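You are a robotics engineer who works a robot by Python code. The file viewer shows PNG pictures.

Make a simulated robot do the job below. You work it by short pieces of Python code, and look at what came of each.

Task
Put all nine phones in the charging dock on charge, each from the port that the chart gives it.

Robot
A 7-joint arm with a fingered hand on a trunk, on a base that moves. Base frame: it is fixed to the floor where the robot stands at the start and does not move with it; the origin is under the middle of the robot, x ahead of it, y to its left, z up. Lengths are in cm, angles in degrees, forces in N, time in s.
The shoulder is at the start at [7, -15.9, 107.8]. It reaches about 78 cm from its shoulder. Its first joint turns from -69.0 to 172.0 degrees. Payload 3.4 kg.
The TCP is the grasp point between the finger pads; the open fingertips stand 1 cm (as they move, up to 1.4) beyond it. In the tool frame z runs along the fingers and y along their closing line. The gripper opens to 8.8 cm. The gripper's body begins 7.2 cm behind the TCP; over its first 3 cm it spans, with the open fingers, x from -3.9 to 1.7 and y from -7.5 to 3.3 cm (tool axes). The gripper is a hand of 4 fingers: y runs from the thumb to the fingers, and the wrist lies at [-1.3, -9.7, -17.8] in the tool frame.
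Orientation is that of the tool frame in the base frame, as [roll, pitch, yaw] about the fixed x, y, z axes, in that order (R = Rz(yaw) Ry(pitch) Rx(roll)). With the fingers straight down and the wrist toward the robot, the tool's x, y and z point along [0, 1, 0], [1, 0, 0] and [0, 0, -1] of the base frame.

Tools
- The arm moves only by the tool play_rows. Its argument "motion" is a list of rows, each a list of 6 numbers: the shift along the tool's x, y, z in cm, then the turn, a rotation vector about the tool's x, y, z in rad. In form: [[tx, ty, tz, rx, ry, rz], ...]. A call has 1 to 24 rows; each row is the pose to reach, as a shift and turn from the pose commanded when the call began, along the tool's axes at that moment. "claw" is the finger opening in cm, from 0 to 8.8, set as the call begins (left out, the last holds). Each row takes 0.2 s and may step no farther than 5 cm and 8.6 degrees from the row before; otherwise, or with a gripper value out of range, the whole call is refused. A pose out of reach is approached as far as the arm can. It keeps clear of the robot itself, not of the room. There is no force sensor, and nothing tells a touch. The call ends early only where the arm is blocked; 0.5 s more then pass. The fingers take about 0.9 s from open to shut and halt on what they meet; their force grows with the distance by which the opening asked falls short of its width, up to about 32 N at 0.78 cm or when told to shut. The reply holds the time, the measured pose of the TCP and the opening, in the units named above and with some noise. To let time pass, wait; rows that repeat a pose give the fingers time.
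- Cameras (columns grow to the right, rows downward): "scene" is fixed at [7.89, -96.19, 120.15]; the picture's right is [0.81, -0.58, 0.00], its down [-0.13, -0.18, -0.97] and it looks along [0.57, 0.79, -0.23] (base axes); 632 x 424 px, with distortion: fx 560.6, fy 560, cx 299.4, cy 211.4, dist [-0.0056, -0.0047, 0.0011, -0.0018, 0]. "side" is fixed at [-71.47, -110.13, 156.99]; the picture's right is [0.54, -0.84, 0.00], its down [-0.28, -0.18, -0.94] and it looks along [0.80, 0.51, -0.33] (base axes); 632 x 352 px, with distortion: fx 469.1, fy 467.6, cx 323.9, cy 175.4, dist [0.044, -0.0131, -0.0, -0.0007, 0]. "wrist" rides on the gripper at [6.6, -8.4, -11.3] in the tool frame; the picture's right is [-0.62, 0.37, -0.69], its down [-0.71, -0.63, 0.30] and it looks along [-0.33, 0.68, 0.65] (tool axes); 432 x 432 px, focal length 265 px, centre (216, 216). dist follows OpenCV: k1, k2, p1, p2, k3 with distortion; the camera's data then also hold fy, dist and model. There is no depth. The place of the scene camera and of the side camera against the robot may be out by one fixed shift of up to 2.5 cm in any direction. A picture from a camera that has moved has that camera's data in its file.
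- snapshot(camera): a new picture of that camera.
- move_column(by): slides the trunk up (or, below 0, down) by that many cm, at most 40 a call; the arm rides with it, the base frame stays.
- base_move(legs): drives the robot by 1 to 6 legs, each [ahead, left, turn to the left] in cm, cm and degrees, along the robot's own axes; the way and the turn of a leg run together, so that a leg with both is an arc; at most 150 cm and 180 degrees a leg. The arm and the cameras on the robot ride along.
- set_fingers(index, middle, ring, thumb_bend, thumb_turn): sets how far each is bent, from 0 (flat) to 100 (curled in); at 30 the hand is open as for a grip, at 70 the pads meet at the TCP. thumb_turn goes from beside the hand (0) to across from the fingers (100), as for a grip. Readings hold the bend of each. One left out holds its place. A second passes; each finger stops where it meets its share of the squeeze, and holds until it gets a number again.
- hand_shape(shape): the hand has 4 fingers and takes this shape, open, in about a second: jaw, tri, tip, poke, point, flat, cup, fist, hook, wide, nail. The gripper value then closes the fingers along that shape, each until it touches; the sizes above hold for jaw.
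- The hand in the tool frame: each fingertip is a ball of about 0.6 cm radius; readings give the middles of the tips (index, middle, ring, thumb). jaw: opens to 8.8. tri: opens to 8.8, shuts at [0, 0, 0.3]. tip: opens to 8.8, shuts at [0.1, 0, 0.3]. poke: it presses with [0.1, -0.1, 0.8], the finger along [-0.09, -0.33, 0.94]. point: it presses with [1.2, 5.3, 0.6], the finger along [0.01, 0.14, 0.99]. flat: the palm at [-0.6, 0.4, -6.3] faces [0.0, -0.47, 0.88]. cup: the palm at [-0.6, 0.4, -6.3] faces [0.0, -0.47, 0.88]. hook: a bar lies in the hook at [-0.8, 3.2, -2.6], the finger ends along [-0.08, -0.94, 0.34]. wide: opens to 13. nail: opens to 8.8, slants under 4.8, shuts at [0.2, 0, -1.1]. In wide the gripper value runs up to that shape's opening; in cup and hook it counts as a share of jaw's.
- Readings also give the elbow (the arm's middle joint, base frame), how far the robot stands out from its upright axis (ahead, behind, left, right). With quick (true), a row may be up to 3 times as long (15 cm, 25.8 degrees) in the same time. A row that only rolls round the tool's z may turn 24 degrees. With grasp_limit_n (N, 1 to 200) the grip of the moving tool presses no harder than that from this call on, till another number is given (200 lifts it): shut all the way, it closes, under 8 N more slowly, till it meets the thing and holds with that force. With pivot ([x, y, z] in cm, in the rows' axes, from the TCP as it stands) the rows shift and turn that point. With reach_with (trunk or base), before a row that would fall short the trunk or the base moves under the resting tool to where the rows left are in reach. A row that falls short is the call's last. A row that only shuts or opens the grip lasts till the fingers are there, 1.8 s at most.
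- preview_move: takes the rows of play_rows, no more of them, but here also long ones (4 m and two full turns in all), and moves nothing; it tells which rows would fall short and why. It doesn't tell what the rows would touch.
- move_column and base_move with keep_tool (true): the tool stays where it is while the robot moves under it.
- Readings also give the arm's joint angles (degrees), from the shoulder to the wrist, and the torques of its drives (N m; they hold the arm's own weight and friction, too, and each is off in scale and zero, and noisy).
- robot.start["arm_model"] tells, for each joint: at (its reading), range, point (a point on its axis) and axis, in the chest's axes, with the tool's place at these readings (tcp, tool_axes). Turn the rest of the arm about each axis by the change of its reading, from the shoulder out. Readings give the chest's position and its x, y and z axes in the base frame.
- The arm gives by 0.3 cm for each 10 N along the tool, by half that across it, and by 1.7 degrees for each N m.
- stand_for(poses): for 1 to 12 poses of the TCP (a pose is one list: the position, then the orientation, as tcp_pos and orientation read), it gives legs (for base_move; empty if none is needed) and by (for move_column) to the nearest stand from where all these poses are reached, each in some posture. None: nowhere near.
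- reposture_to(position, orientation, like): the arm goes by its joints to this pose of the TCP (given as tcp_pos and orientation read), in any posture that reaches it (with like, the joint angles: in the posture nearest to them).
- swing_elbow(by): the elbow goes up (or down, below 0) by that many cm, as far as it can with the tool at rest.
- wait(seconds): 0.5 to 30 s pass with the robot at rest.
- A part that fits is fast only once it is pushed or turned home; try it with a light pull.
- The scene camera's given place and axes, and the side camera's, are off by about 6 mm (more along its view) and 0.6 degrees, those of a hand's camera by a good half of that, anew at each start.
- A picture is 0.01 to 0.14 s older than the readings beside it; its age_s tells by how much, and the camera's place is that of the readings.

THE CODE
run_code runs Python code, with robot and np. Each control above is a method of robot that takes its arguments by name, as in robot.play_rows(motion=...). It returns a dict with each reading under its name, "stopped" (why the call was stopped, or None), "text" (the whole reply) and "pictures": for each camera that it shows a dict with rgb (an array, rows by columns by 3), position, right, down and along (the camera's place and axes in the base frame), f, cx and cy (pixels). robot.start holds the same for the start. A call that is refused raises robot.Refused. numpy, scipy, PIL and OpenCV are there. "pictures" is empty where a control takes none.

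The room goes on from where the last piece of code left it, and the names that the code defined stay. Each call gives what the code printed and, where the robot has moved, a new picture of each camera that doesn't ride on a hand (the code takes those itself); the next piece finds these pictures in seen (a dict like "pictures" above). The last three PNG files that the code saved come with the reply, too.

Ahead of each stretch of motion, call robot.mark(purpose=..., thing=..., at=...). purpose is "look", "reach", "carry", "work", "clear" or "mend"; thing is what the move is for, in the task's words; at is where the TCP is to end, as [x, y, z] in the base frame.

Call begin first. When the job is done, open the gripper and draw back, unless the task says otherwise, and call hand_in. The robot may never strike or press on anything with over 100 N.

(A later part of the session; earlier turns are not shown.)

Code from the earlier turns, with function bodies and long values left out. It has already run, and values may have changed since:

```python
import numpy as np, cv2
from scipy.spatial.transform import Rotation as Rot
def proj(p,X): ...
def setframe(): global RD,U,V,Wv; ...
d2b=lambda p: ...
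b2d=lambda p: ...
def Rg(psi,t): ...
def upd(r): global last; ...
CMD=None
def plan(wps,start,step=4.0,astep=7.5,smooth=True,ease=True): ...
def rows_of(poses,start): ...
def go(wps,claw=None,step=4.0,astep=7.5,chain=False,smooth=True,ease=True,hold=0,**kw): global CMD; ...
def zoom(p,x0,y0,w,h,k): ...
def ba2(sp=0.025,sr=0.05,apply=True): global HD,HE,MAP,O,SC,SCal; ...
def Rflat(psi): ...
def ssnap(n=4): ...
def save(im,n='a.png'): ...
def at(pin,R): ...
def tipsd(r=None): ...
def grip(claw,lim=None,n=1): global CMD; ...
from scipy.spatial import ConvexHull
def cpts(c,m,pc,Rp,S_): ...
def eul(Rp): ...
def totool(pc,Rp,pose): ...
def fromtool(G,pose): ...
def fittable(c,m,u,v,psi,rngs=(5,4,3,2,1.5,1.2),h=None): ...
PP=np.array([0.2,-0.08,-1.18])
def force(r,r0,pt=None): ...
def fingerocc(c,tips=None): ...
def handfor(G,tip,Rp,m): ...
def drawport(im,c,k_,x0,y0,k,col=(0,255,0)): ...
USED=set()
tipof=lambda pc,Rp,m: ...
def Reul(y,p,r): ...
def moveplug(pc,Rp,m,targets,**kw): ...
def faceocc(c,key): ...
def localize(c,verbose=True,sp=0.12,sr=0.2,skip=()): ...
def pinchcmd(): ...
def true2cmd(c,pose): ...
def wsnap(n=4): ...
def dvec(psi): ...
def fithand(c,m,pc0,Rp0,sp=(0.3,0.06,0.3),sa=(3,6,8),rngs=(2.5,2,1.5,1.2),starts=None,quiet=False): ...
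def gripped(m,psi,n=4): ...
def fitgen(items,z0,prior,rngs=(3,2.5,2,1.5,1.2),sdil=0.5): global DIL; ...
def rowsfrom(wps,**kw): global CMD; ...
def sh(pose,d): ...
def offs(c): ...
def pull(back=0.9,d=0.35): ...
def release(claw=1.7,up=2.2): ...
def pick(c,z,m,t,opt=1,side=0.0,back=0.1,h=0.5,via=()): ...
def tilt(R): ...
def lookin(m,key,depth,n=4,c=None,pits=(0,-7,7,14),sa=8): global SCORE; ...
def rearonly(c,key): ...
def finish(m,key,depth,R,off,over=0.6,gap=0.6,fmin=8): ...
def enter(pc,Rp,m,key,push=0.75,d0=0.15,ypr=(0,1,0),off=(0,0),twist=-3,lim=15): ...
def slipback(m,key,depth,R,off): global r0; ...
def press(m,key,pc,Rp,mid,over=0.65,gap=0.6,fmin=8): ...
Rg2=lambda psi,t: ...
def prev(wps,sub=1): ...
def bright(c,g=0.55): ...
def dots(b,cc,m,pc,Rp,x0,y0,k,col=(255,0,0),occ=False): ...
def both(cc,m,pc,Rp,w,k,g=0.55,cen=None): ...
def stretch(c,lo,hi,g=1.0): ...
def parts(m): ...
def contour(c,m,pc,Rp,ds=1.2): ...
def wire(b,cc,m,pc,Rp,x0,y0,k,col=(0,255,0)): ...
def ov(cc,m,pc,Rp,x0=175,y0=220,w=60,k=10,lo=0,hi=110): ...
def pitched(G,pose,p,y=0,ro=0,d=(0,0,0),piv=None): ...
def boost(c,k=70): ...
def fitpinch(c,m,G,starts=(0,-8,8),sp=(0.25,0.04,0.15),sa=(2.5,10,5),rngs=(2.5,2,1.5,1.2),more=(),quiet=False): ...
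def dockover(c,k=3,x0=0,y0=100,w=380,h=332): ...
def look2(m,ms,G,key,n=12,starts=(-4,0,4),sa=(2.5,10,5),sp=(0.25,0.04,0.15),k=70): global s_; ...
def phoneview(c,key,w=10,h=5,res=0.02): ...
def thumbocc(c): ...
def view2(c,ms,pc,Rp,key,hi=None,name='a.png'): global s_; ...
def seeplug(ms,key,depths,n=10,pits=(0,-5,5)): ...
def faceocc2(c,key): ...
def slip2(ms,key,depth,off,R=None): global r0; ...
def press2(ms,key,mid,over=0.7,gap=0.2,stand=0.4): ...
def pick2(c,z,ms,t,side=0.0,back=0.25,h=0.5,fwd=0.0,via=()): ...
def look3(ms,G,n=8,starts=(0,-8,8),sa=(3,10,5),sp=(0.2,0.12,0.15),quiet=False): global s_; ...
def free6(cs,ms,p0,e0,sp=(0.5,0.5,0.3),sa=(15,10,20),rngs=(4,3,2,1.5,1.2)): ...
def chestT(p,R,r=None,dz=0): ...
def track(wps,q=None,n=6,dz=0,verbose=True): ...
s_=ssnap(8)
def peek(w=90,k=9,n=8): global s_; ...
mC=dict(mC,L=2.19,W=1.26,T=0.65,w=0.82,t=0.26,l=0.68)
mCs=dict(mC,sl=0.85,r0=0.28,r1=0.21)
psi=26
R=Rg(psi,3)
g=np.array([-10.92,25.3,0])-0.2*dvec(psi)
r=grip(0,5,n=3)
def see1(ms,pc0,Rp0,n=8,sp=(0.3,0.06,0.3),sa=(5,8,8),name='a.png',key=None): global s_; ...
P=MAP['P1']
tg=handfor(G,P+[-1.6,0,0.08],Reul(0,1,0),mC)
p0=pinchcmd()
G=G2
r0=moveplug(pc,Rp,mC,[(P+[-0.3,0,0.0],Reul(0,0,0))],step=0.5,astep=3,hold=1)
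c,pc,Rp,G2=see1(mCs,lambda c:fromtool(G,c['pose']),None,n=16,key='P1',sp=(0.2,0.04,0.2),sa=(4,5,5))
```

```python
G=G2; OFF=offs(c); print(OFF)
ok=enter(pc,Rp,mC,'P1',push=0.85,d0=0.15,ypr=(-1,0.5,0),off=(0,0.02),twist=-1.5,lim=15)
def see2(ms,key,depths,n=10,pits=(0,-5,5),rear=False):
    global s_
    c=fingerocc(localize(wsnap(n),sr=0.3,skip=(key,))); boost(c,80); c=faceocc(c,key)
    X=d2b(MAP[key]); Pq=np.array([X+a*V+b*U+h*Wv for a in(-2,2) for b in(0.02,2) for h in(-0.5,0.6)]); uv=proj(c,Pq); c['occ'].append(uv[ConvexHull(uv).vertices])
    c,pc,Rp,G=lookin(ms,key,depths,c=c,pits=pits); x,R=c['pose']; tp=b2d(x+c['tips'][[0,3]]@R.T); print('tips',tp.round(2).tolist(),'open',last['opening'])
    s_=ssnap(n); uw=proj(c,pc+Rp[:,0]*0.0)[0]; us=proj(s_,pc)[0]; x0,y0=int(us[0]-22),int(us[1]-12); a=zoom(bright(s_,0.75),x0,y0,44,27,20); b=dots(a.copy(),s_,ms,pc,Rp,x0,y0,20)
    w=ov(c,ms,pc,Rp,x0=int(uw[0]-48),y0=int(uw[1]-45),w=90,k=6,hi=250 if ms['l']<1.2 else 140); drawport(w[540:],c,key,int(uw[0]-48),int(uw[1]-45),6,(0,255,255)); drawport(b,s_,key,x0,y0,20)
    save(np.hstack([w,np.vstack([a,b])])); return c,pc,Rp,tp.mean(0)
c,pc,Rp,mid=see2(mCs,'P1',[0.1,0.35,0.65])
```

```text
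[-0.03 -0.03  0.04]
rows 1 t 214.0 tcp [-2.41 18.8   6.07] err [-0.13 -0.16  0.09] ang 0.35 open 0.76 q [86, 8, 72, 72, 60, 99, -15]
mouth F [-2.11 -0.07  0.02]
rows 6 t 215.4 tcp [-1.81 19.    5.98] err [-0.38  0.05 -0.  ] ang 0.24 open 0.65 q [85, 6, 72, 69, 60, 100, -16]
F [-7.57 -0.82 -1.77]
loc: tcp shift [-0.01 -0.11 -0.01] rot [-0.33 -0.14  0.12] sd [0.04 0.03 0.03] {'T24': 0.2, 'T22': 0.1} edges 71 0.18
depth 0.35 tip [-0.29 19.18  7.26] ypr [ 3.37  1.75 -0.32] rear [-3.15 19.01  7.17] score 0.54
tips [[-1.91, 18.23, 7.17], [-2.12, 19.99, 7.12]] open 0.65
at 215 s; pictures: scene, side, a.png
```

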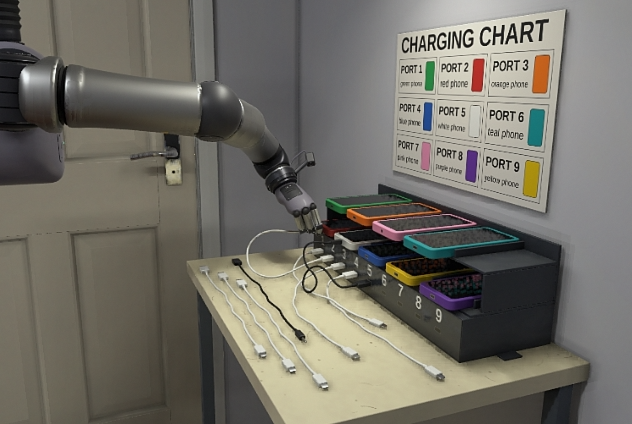

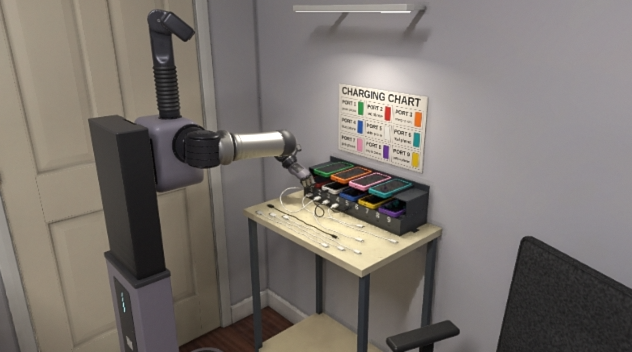

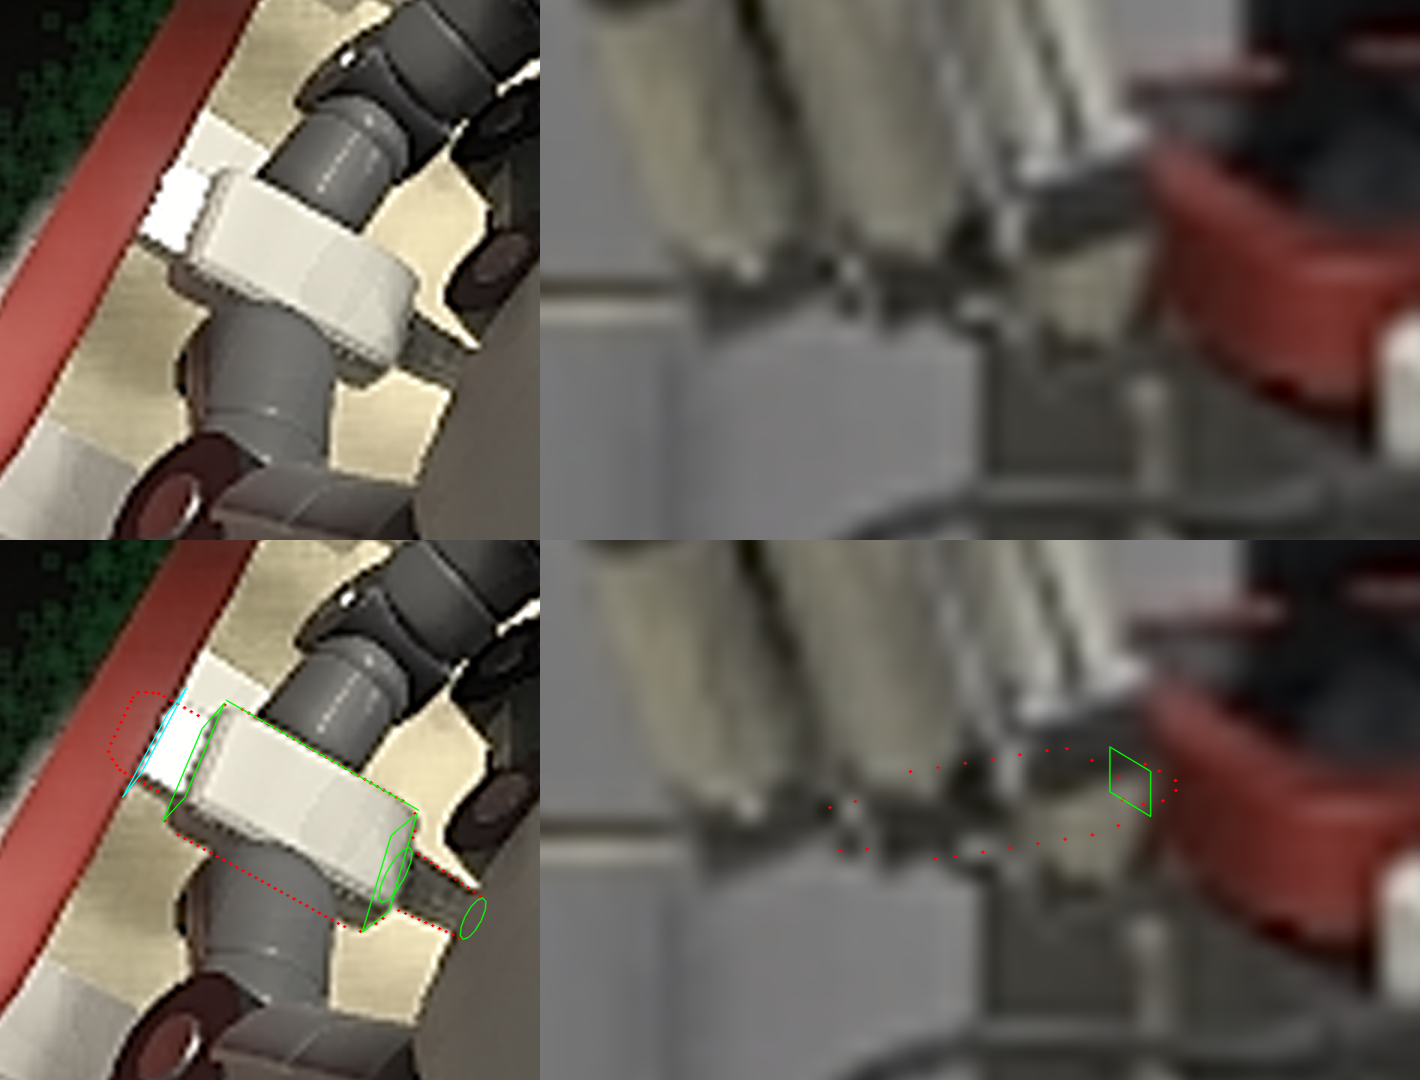

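```python
R=Rot.from_euler('z',-3,degrees=True).as_matrix()@CMD[1]; p0=pinchcmd()
r=go([at(p0+[0.15,0.14,0.05],R),at(p0+[0.7,0.14,0.05],R)],step=0.2,astep=2,hold=1,ease=False,chain=True); print('F',force(r,r0,PP))
c,pc,Rp,mid=see2(mCs,'P1',[0.35,0.5,0.65])
```

```text
rows 6 t 216.9 tcp [-1.24 19.14  6.14] err [-0.51  0.06  0.11] ang 0.28 open 0.66 q [85, 4, 73, 63, 61, 100, -16]
F (array([-12.56,  -0.38,  -1.54]), np.float64(2.1087586348500995))
loc: tcp shift [-0.   -0.08 -0.05] rot [-0.1  -0.14  0.04] sd [0.04 0.03 0.02] {'T24': 0.3, 'T23': 0.1, 'T22': 0.2} edges 75 0.20
depth 0.72 tip [ 0.09 19.18  7.27] ypr [0.18 1.42 0.5 ] rear [-2.78 19.17  7.2 ] score 0.53
tips [[-1.37, 18.4, 7.28], [-1.49, 20.17, 7.24]] open 0.66
at 217 s; pictures: scene, side, a.png
```

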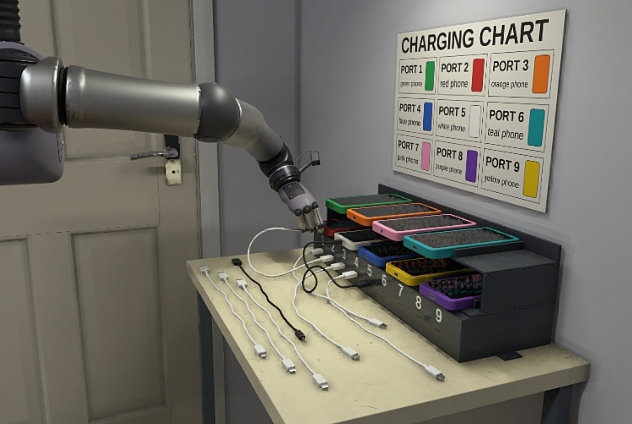

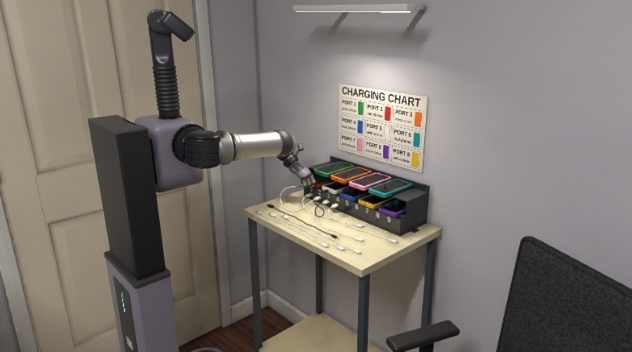

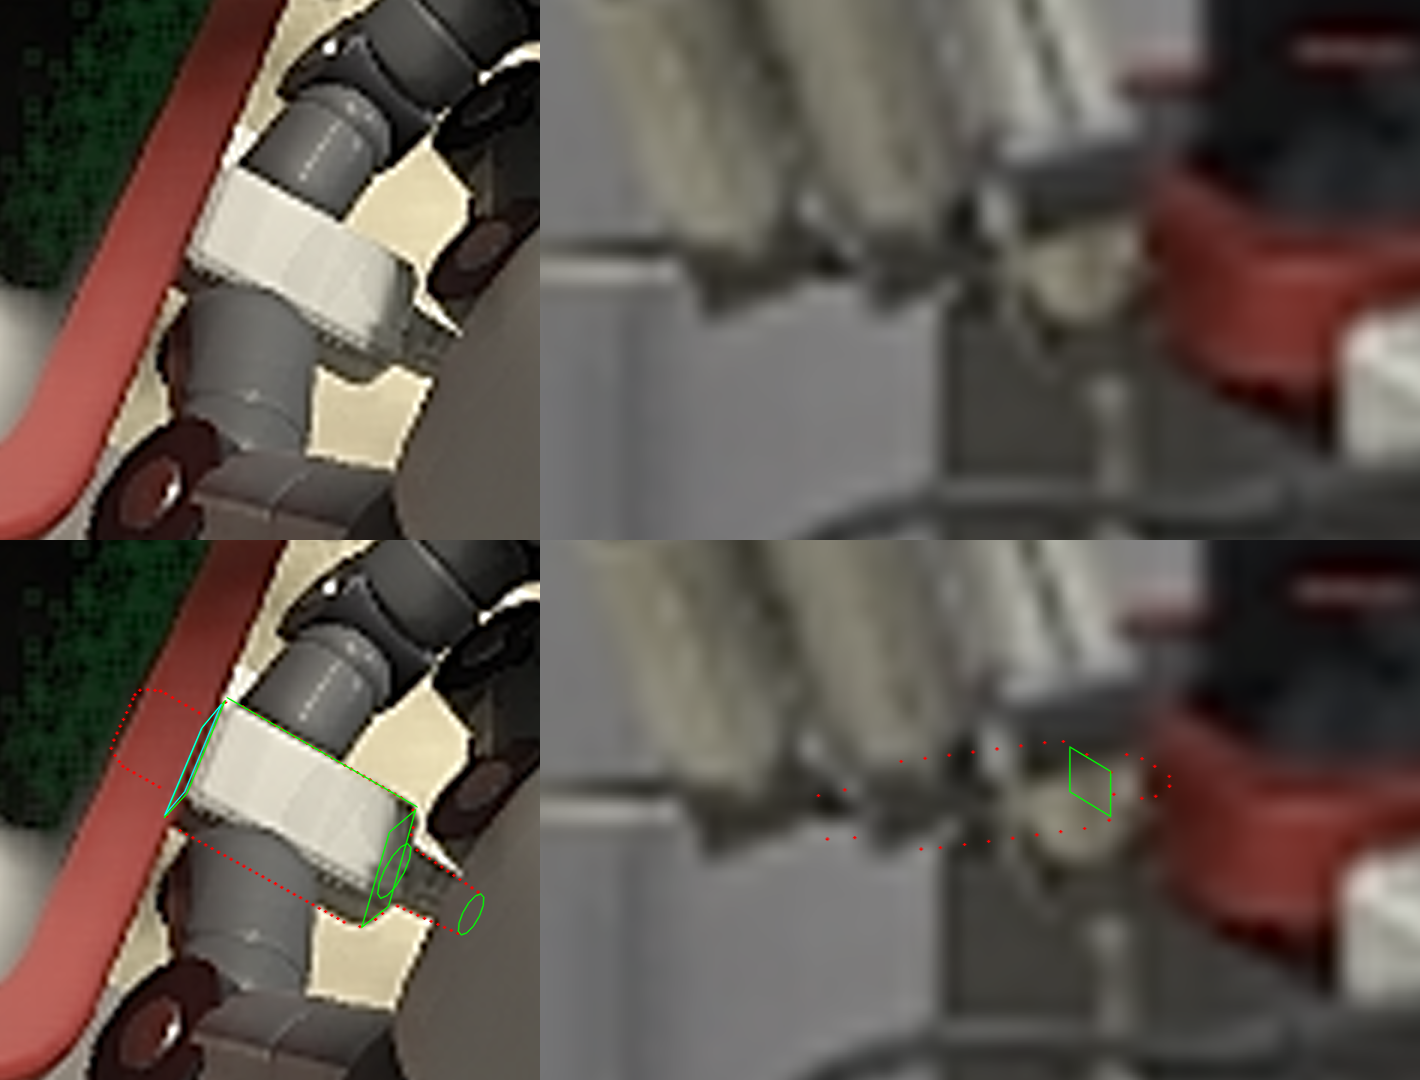

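```python
s=CMD; r=rowsfrom([sh(s,[-0.35,0,0]),sh(s,[-0.7,0,-0.03]),sh(s,[-0.92,0,-0.05]),sh(s,[-0.92,0,-0.05])]); print('pull F',force(r,r0,PP))
c,pc,Rp,mid=see2(mCs,'P1',[0.35,0.5,0.65])
```

```text
pull F (array([1.07, 1.65, 0.78]), np.float64(1.0164630114796538))
loc: tcp shift [ 0.11  0.06 -0.08] rot [-0.21  0.02  0.09] sd [0.04 0.03 0.03] {'T24': 0.5, 'T23': 0.3, 'T22': 0.4} edges 72 0.24
depth 0.67 tip [ 0.04 19.14  7.31] ypr [-2.65  4.5   0.96] rear [-2.82 19.27  7.09] score 0.47
tips [[-1.78, 18.42, 7.05], [-1.57, 20.28, 7.19]] open 0.69
at 218 s; pictures: scene, side, a.png
```

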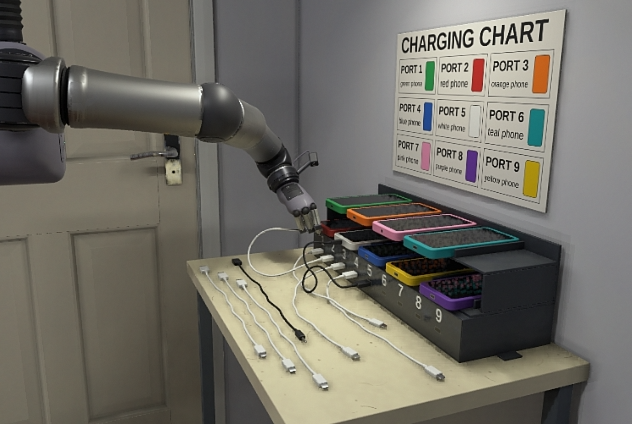

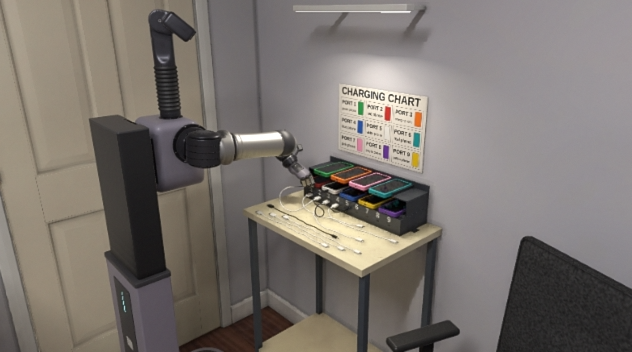

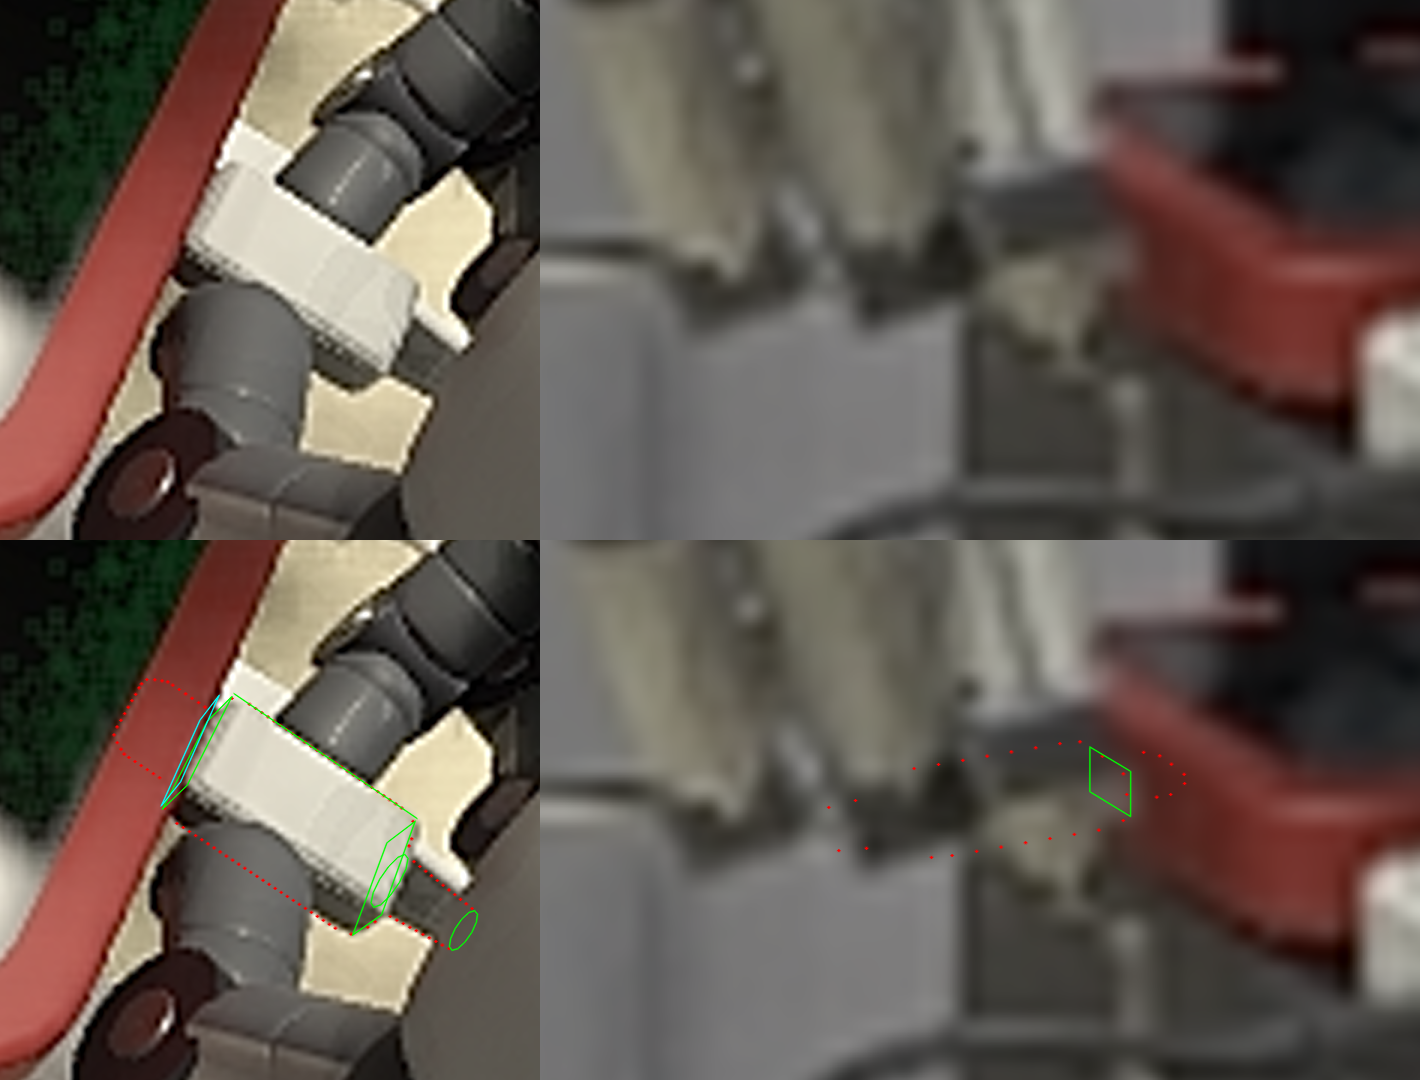

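```python
USED.add('P1')
robot.mark(purpose='clear',thing='small plug in the red phone',at=[float(x) for x in CMD[0]+RD@np.array([-0.5,0,2.2])])
s=CMD; rowsfrom([s,s,sh(s,[-0.15,0,0.8]),sh(s,[-0.5,0,2.2])],claw=2.2)
c,pc,Rp,mid=see2(mCs,'P1',[0.5,0.65]); import shutil; shutil.copy('a.png','b.png')
hv=at([-11.9,-18.0,2.6],Rg2(-85,7))
robot.mark(purpose='reach',thing='small plug of the cable from port 3',at=[float(x) for x in hv[0]])
r0=go([at([-6,16,12],Rg(12,15)),at([-11,-2,10],Rg(60,2)),hv],chain=True,hold=1)
c=fingerocc(localize(wsnap(8),sr=0.3)); boost(c,80)
z=fittable(c,mCs,-11.8,-18.2,-85)
uw=proj(c,d2b([z[0],z[1],0.3]))[0]
save(np.hstack([zoom(c,0,0,432,432,2),ov(c,mCs,d2b([z[0],z[1],mC['T']/2]),Rflat(z[2]),x0=int(uw[0]-36),y0=int(uw[1]-36),w=72,k=6,hi=240)]))
```

```text
loc: tcp shift [-0.05  0.05  0.05] rot [-0.23 -0.17  0.03] sd [0.05 0.03 0.03] {'T24': 0.4, 'T23': 0.3, 'T22': 0.4} edges 77 0.19
depth 0.60 tip [-0.03 19.14  7.3 ] ypr [-2.15  2.75  0.81] rear [-2.89 19.25  7.16] score 0.64
tips [[-2.6, 17.44, 9.2], [-2.24, 20.89, 9.08]] open 2.17
rows 15 t 224.3 tcp [-11.94 -18.24   1.4 ] err [-0.15  0.09 -0.05] ang 0.43 open 2.17 q [112, 82, 38, 97, 66, 26, -156]
loc: tcp shift [-0.08  0.01  0.02] rot [-0.22  0.11 -0.15] sd [0.08 0.1  0.05] {'D7': 0.1, 'P7': 0.1, 'D8': 0.0, 'P8': 0.3, 'P9': 0.2, 'n7': 0.2, 'n8': 0.2} edges 0 
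on table [-12.01 -17.91 -92.25] sd [0.01 0.04 0.96] rms 0.18
at 224 s; pictures: scene, side, b.png, a.png
```

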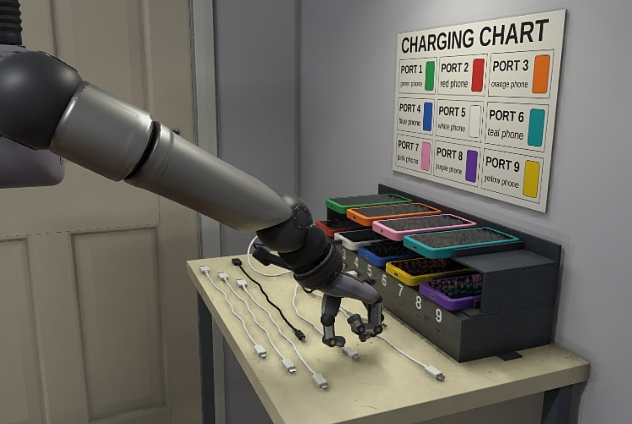

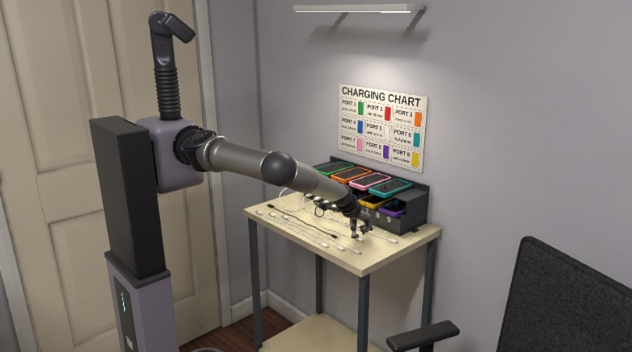

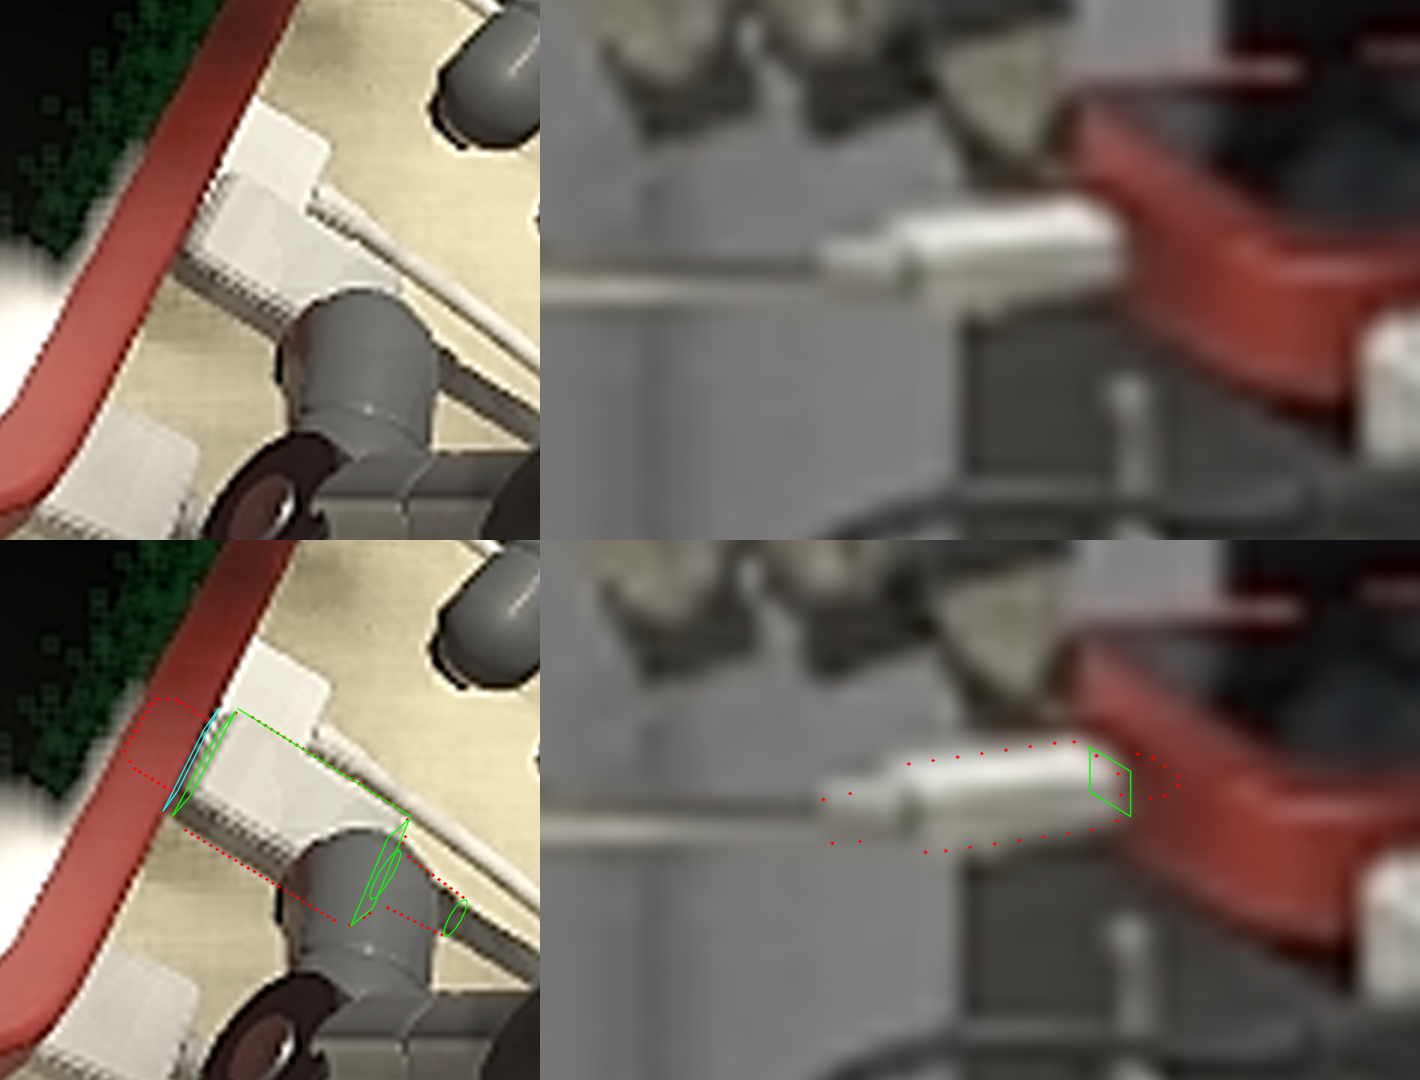

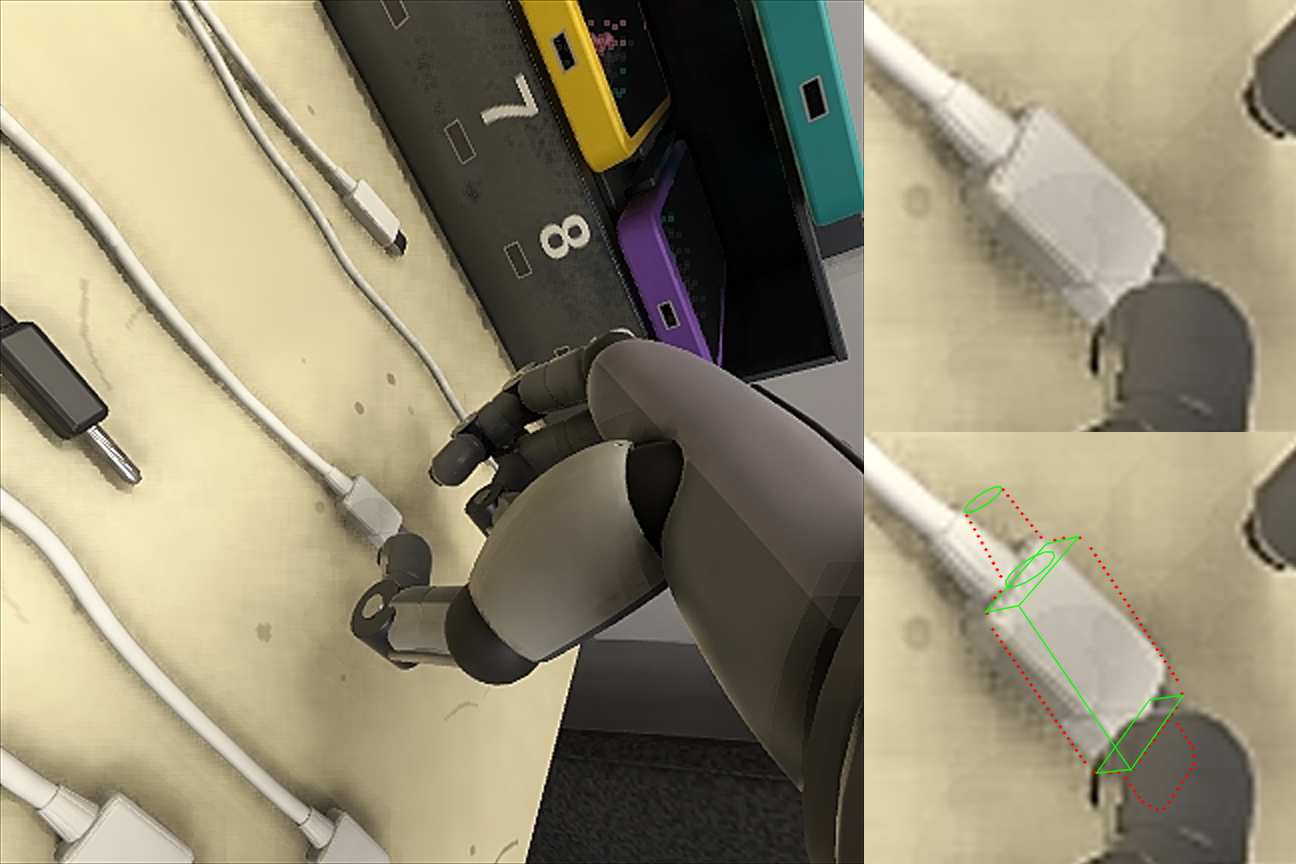

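```python
def fitflat(c,ms,u,v,psi,du=(0,),dv=(-0.4,0,0.4),dp=(-8,0,8),show_=True):
    best=None; h=ms['T']/2
    items=lambda z:[(c,ms,d2b([z[0],z[1],h]),Rflat(z[2]))]
    for a in du:
      for b in dv:
        for e in dp:
            z0=np.r_[np.array([u,v])+b*dvec(psi)[:2]+a*dvec(psi+90)[:2],psi+e]; z,sd_,rms,dat=fitgen(items,z0,lambda z:(z-z0)/np.array([1,1,20]),(4,3,2,1.5,1.2),sdil=0.25)
            _,_,pc,Rp=items(z)[0]; S_,tg,w=dat[0]; e_=((cpts(c,ms,pc,Rp,S_)-tg)*S_[:,4:6]).sum(1); sc=(np.sqrt(w)*np.exp(-(e_/0.5)**2)).sum()/(len(w)+10)
            if best is None or sc>best[0]: best=(sc,z)
    sc,z=best; print('on table',z,'score %.2f'%sc)
    if show_:
        uw=proj(c,d2b([z[0],z[1],0.3]))[0]; save(np.hstack([zoom(c,0,0,432,432,2),ov(c,ms,d2b([z[0],z[1],h]),Rflat(z[2]),x0=int(uw[0]-36),y0=int(uw[1]-36),w=72,k=6,hi=240 if ms['l']<1.2 else 200)]))
    return z
c['occ']=[thumbocc(c)]
z=fitflat(c,mCs,-12.05,-17.6,-83,du=(-0.2,0,0.2))
```

```text
on table [-12.16 -17.69 -79.07] score 0.60
at 224 s; pictures: a.png
```

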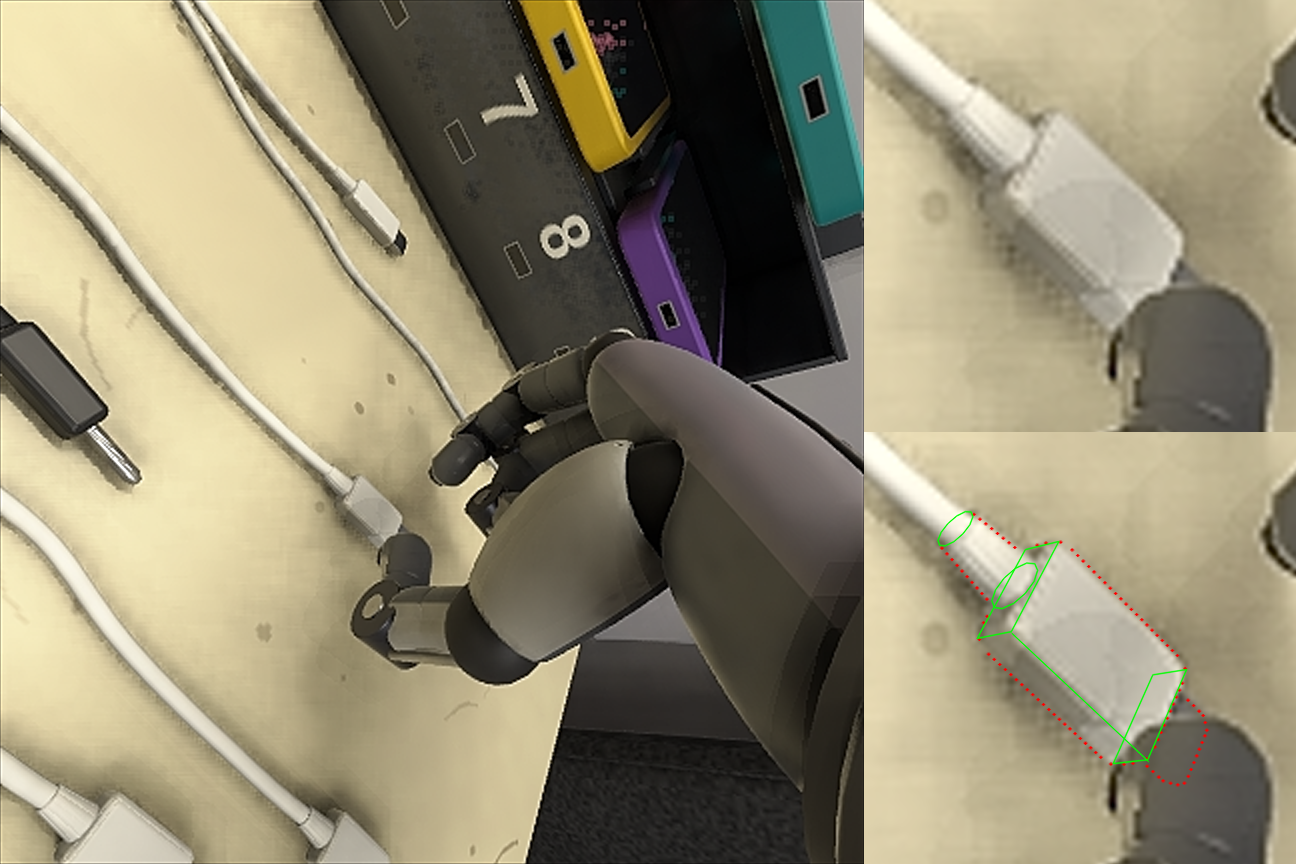

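```python
mC=dict(mC,L=2.16,W=1.23,T=0.63,w=0.80,t=0.25,l=0.68); mCs=dict(mC,sl=0.85,r0=0.27,r1=0.2)
c,pc,Rp,G=pick2(c,z,mCs,5,side=0.0,back=0.25,h=0.5)
x,R=c['pose']; mid=x+R@c['tips'][[0,3]].mean(0); print('pinch in plug frame',(mid-pc)@Rp)
```

```text
rows 3 t 225.6 tcp [-11.99 -17.6   -0.39] err [-0.15  0.22  0.24] ang 0.35 open 2.22 q [119, 73, 20, 92, 85, 11, -171]
down [[-10.58, -16.98, 0.62], [-13.84, -17.73, 0.78]] [-2.36  1.15  6.53]
grip t 226.8 None open 1.07 tips [0.34, 0.88, -1.1] [0.14, -1.26, -1.14] dock [[-10.91, -17.11, 0.62], [-12.97, -17.72, 0.67]]
[-1.07  0.94  7.17]
loc: tcp shift [-0.2   0.11  0.  ] rot [-0.11  0.16  0.06] sd [0.09 0.08 0.05] {'D6': 0.1, 'D7': 0.0, 'P7': 0.1, 'D8': 0.0, 'P9': 0.1, 'n7': 0.2, 'n8': 0.2} edges 0 
fit d [ 0.01  0.11  0.01 -0.25  1.85  4.56] sd [1.92 1.08 0.94] rms 0.20 score 0.65
plug [-11.97 -17.66   0.35] [-74.51  -1.86  -0.18] inhand [-0.11 -0.09 -0.79] tips mid [-12.14 -17.31   0.65]
pinch in plug frame [-0.39 -0.08  0.28]
at 227 s; pictures: scene, side, a.png
```

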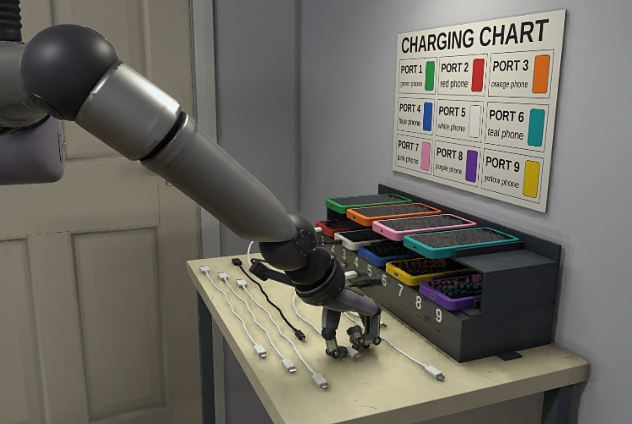

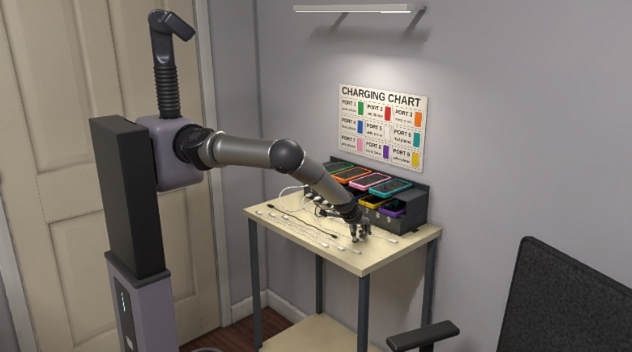

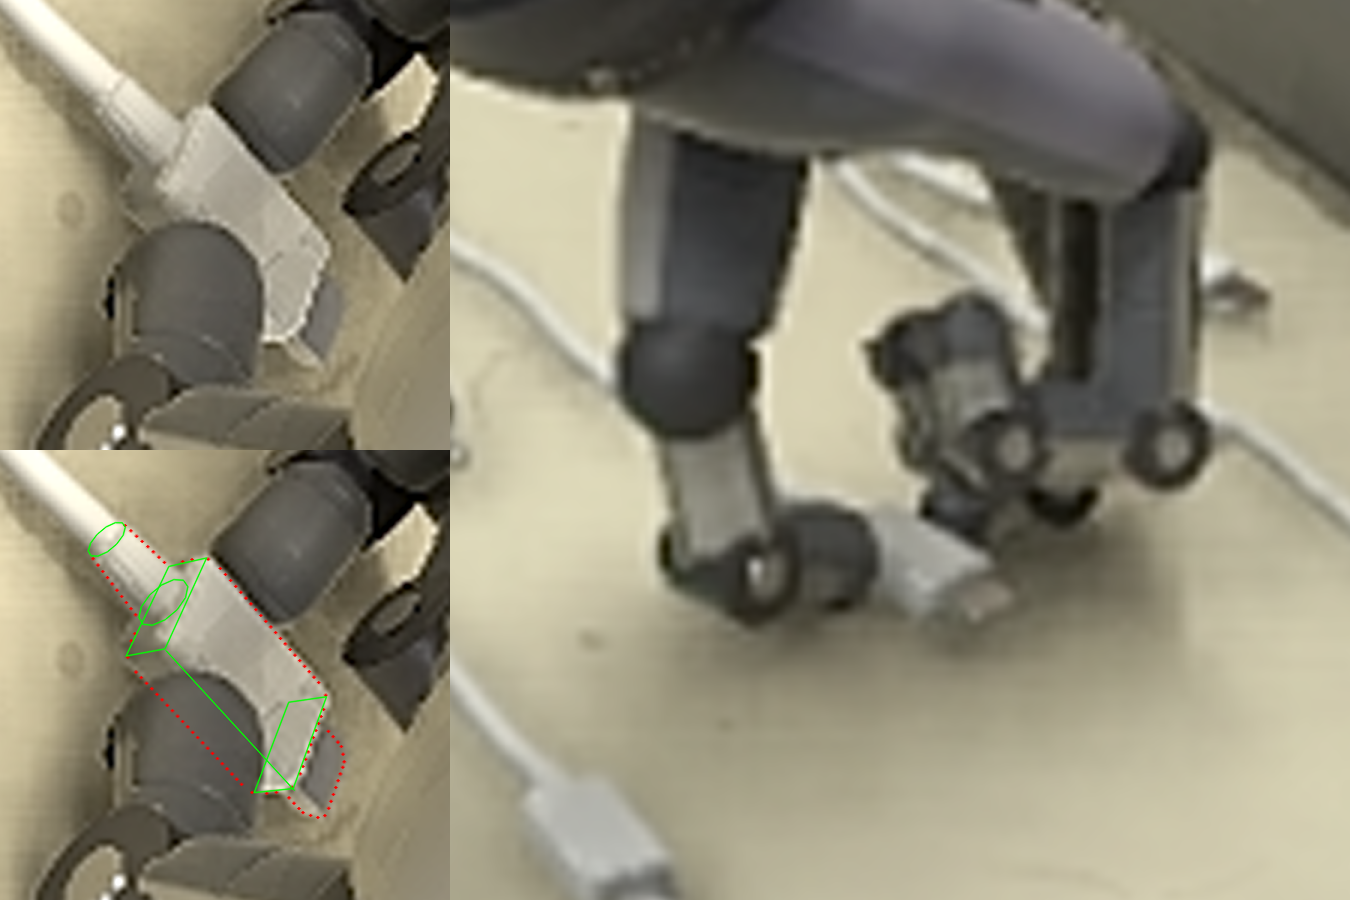

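```python
P=MAP['P4']; tg=handfor(G,P+[-1.8,0,0.08],Reul(0,2,0),mC); print(b2d(tg[0]),tilt(tg[1]),eul(tg[1]@np.diag([-1,1,-1])))
p0=pinchcmd(); W_=[at(p0+[0,0,1.6],CMD[1]),at([-15,-12,7],Rg2(-68,5)),at([-15,-2,12.5],Rg2(-36,6)),at([-8.5,4,13.8],Rg2(-10,8)),tg]
prev(W_,3)
```

```text
[-4.15  4.88 12.08] 8.738893260658969 [-4.34  8.74  0.79]
would fall short: row 4, 5, 6, 7 (row 4: joint 7 at its end (1 is at the shoulder); short by 1.8 cm and 3.0 degrees; another posture of the arm reaches the last pose; with reach_with the robot looks for a place from which the rows are in reach)
fingertips at the last pose, as now bent (base frame): [[67.1, -25.8, 98.1], [67.2, -27.2, 101.3], [68.3, -27.9, 102.1], [66.5, -27.9, 98.1]]
at 227 s; pictures: scene, side
```

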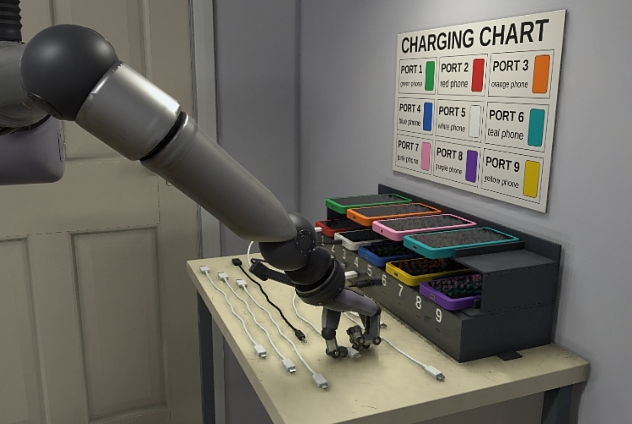

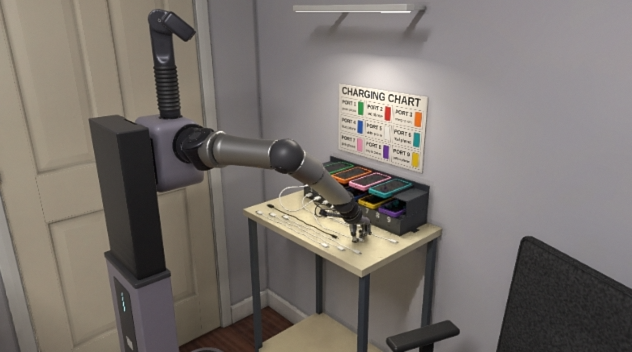

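```python
def prevok(wps,sub=3,n=24):
    poses=plan(wps,CMD,3.5,7.0); idx=np.unique(np.round(np.linspace(0,len(poses)-1,min(n,len(poses)))).astype(int))
    t=robot.preview_move(motion=rows_of([poses[i] for i in idx],CMD))['text'].split('\nfingertips')[0]; return len(poses),t[:170]
for ts,ps in (((15,15,10),(-72,-40,-10)),((20,20,12),(-75,-40,-10)),((5,5,8),(-80,-50,-15)),((10,10,8),(-79,-45,-12)),((0,0,5),(-60,-30,-8))):
    W_=[at(p0+[0,0,1.6],CMD[1]),at([-15,-12,7],Rg2(ps[0],ts[0])),at([-15,-2,12.5],Rg2(ps[1],ts[1])),at([-8.5,4,13.8],Rg2(ps[2],ts[2])),tg]
    print(ts,ps,prevok(W_)); q=track(W_,verbose=False); print(q.round())
```

```text
(15, 15, 10) (-72, -40, -10) (13, 'every row is in reach')
[102.  51.  62.  79. -41. -53. -83.]
(20, 20, 12) (-75, -40, -10) (14, 'every row is in reach')
[102.  51.  63.  79. -42. -54. -82.]
(5, 5, 8) (-80, -50, -15) (14, 'every row is in reach')
[104.  50.  60.  79. -39. -53. -84.]
(10, 10, 8) (-79, -45, -12) (14, 'every row is in reach')
[103.  50.  61.  79. -40. -53. -83.]
(0, 0, 5) (-60, -30, -8) (12, 'would fall short: row 1 (row 1: joint 7 at its end (1 is at the shoulder); short by 1.6 cm and 1.0 degrees; another posture of the arm reaches the last pose; with reach_w')
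[  63.   42.  130.   69.   96.   80. -172.]
at 227 s; pictures: scene, side
```

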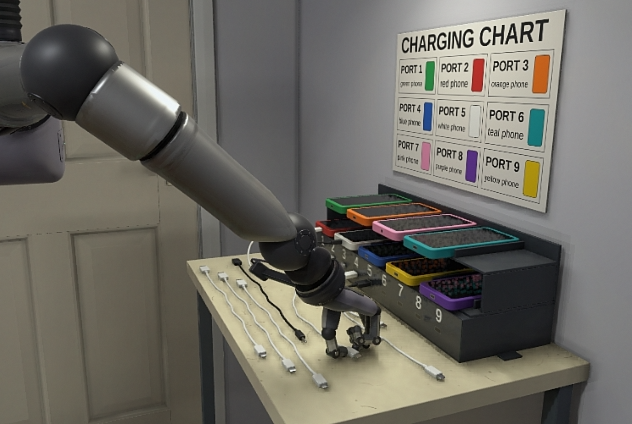

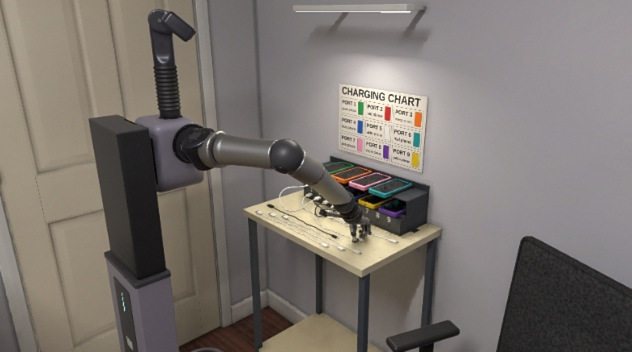

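```python
robot.mark(purpose='carry',thing='small plug to the orange phone',at=[float(x) for x in tg[0]])
s=CMD; r=rowsfrom([sh(s,[0,0,0.7]),sh(s,[0,0,1.6])]); print(last['opening'],last['fingertips'][0],last['fingertips'][3])
W_=[at([-15,-12,7],Rg2(-77,13)),at([-15,-2,12.5],Rg2(-43,13)),at([-8.5,4,13.8],Rg2(-12,10)),tg]; pv=prevok(W_); print(pv)
def see3(ms,G,key=None,n=12,sp=(0.3,0.05,0.25),sa=(4,9,5),skip=()):
    "plug in an Option-2 grip"
    global s_
    c=localize(wsnap(n),sr=0.3,skip=skip); c['occ']=[thumbocc(c)]; boost(c,80); x,R=c['pose']; mid=x+R@c['tips'][[0,3]].mean(0)
    pc0,Rp0=fromtool(G,c['pose']); pc0=pc0+R[:,1]*((mid-pc0)@R[:,1])*0.5; pc,Rp=fithand(c,ms,pc0,Rp0,sp=sp,sa=sa); G2=totool(pc,Rp,c['pose'])
    print('tip',tipof(pc,Rp,ms),'ypr',eul(Rp),'pinch in plug frame',(mid-pc)@Rp,'dil %.2f'%DIL,'open',last['opening'])
    s_=ssnap(n); uw=proj(c,pc+Rp[:,0]*0.4)[0]; us=proj(s_,pc)[0]; x0,y0=int(us[0]-18),int(us[1]-13); a=zoom(bright(s_,0.75),x0,y0,44,27,20); b=dots(a.copy(),s_,ms,pc,Rp,x0,y0,20)
    w=ov(c,ms,pc,Rp,x0=int(uw[0]-42),y0=int(uw[1]-45),w=90,k=6,hi=250 if ms['l']<1.2 else 140)
    if key: drawport(w[540:],c,key,int(uw[0]-42),int(uw[1]-45),6,(0,255,255)); drawport(b,s_,key,x0,y0,20)
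    save(np.hstack([w,np.vstack([a,b])])); return c,pc,Rp,G2
if last['opening']>0.5 and pv[1].startswith('every'):
    r0=go(W_,chain=True,step=3.0,astep=6.5,hold=1)
    c,pc,Rp,G2=see3(mCs,G,'P4'); save(dockover(c,2,0,0,432,432),'b.png')
```

```text
0.75 [0.32, 0.83, -1.09] [0.14, -1.26, -1.14]
(13, 'every row is in reach')
rows 16 t 231.5 tcp [-4.13  4.85 12.03] err [ 0.02 -0.03 -0.05] ang 0.23 open 0.83 q [126, 16, -2, 79, 40, -53, -130]
loc: tcp shift [-0.13  0.01 -0.04] rot [-0.18  0.05 -0.14] sd [0.07 0.08 0.06] {'P5': 0.1, 'n4': 0.4, 'n5': 0.5} edges 36 0.12
fit d [ 0.03  0.   -0.03 -1.24 -4.64 -2.67] sd [1.96 1.19 1.03] rms 0.32 score 0.59
tip [-2.51  4.62 12.96] ypr [-2.69  6.45 -0.71] pinch in plug frame [-0.48 -0.06  0.39] dil 0.08 open 0.83
at 231 s; pictures: scene, side, a.png, b.png
```

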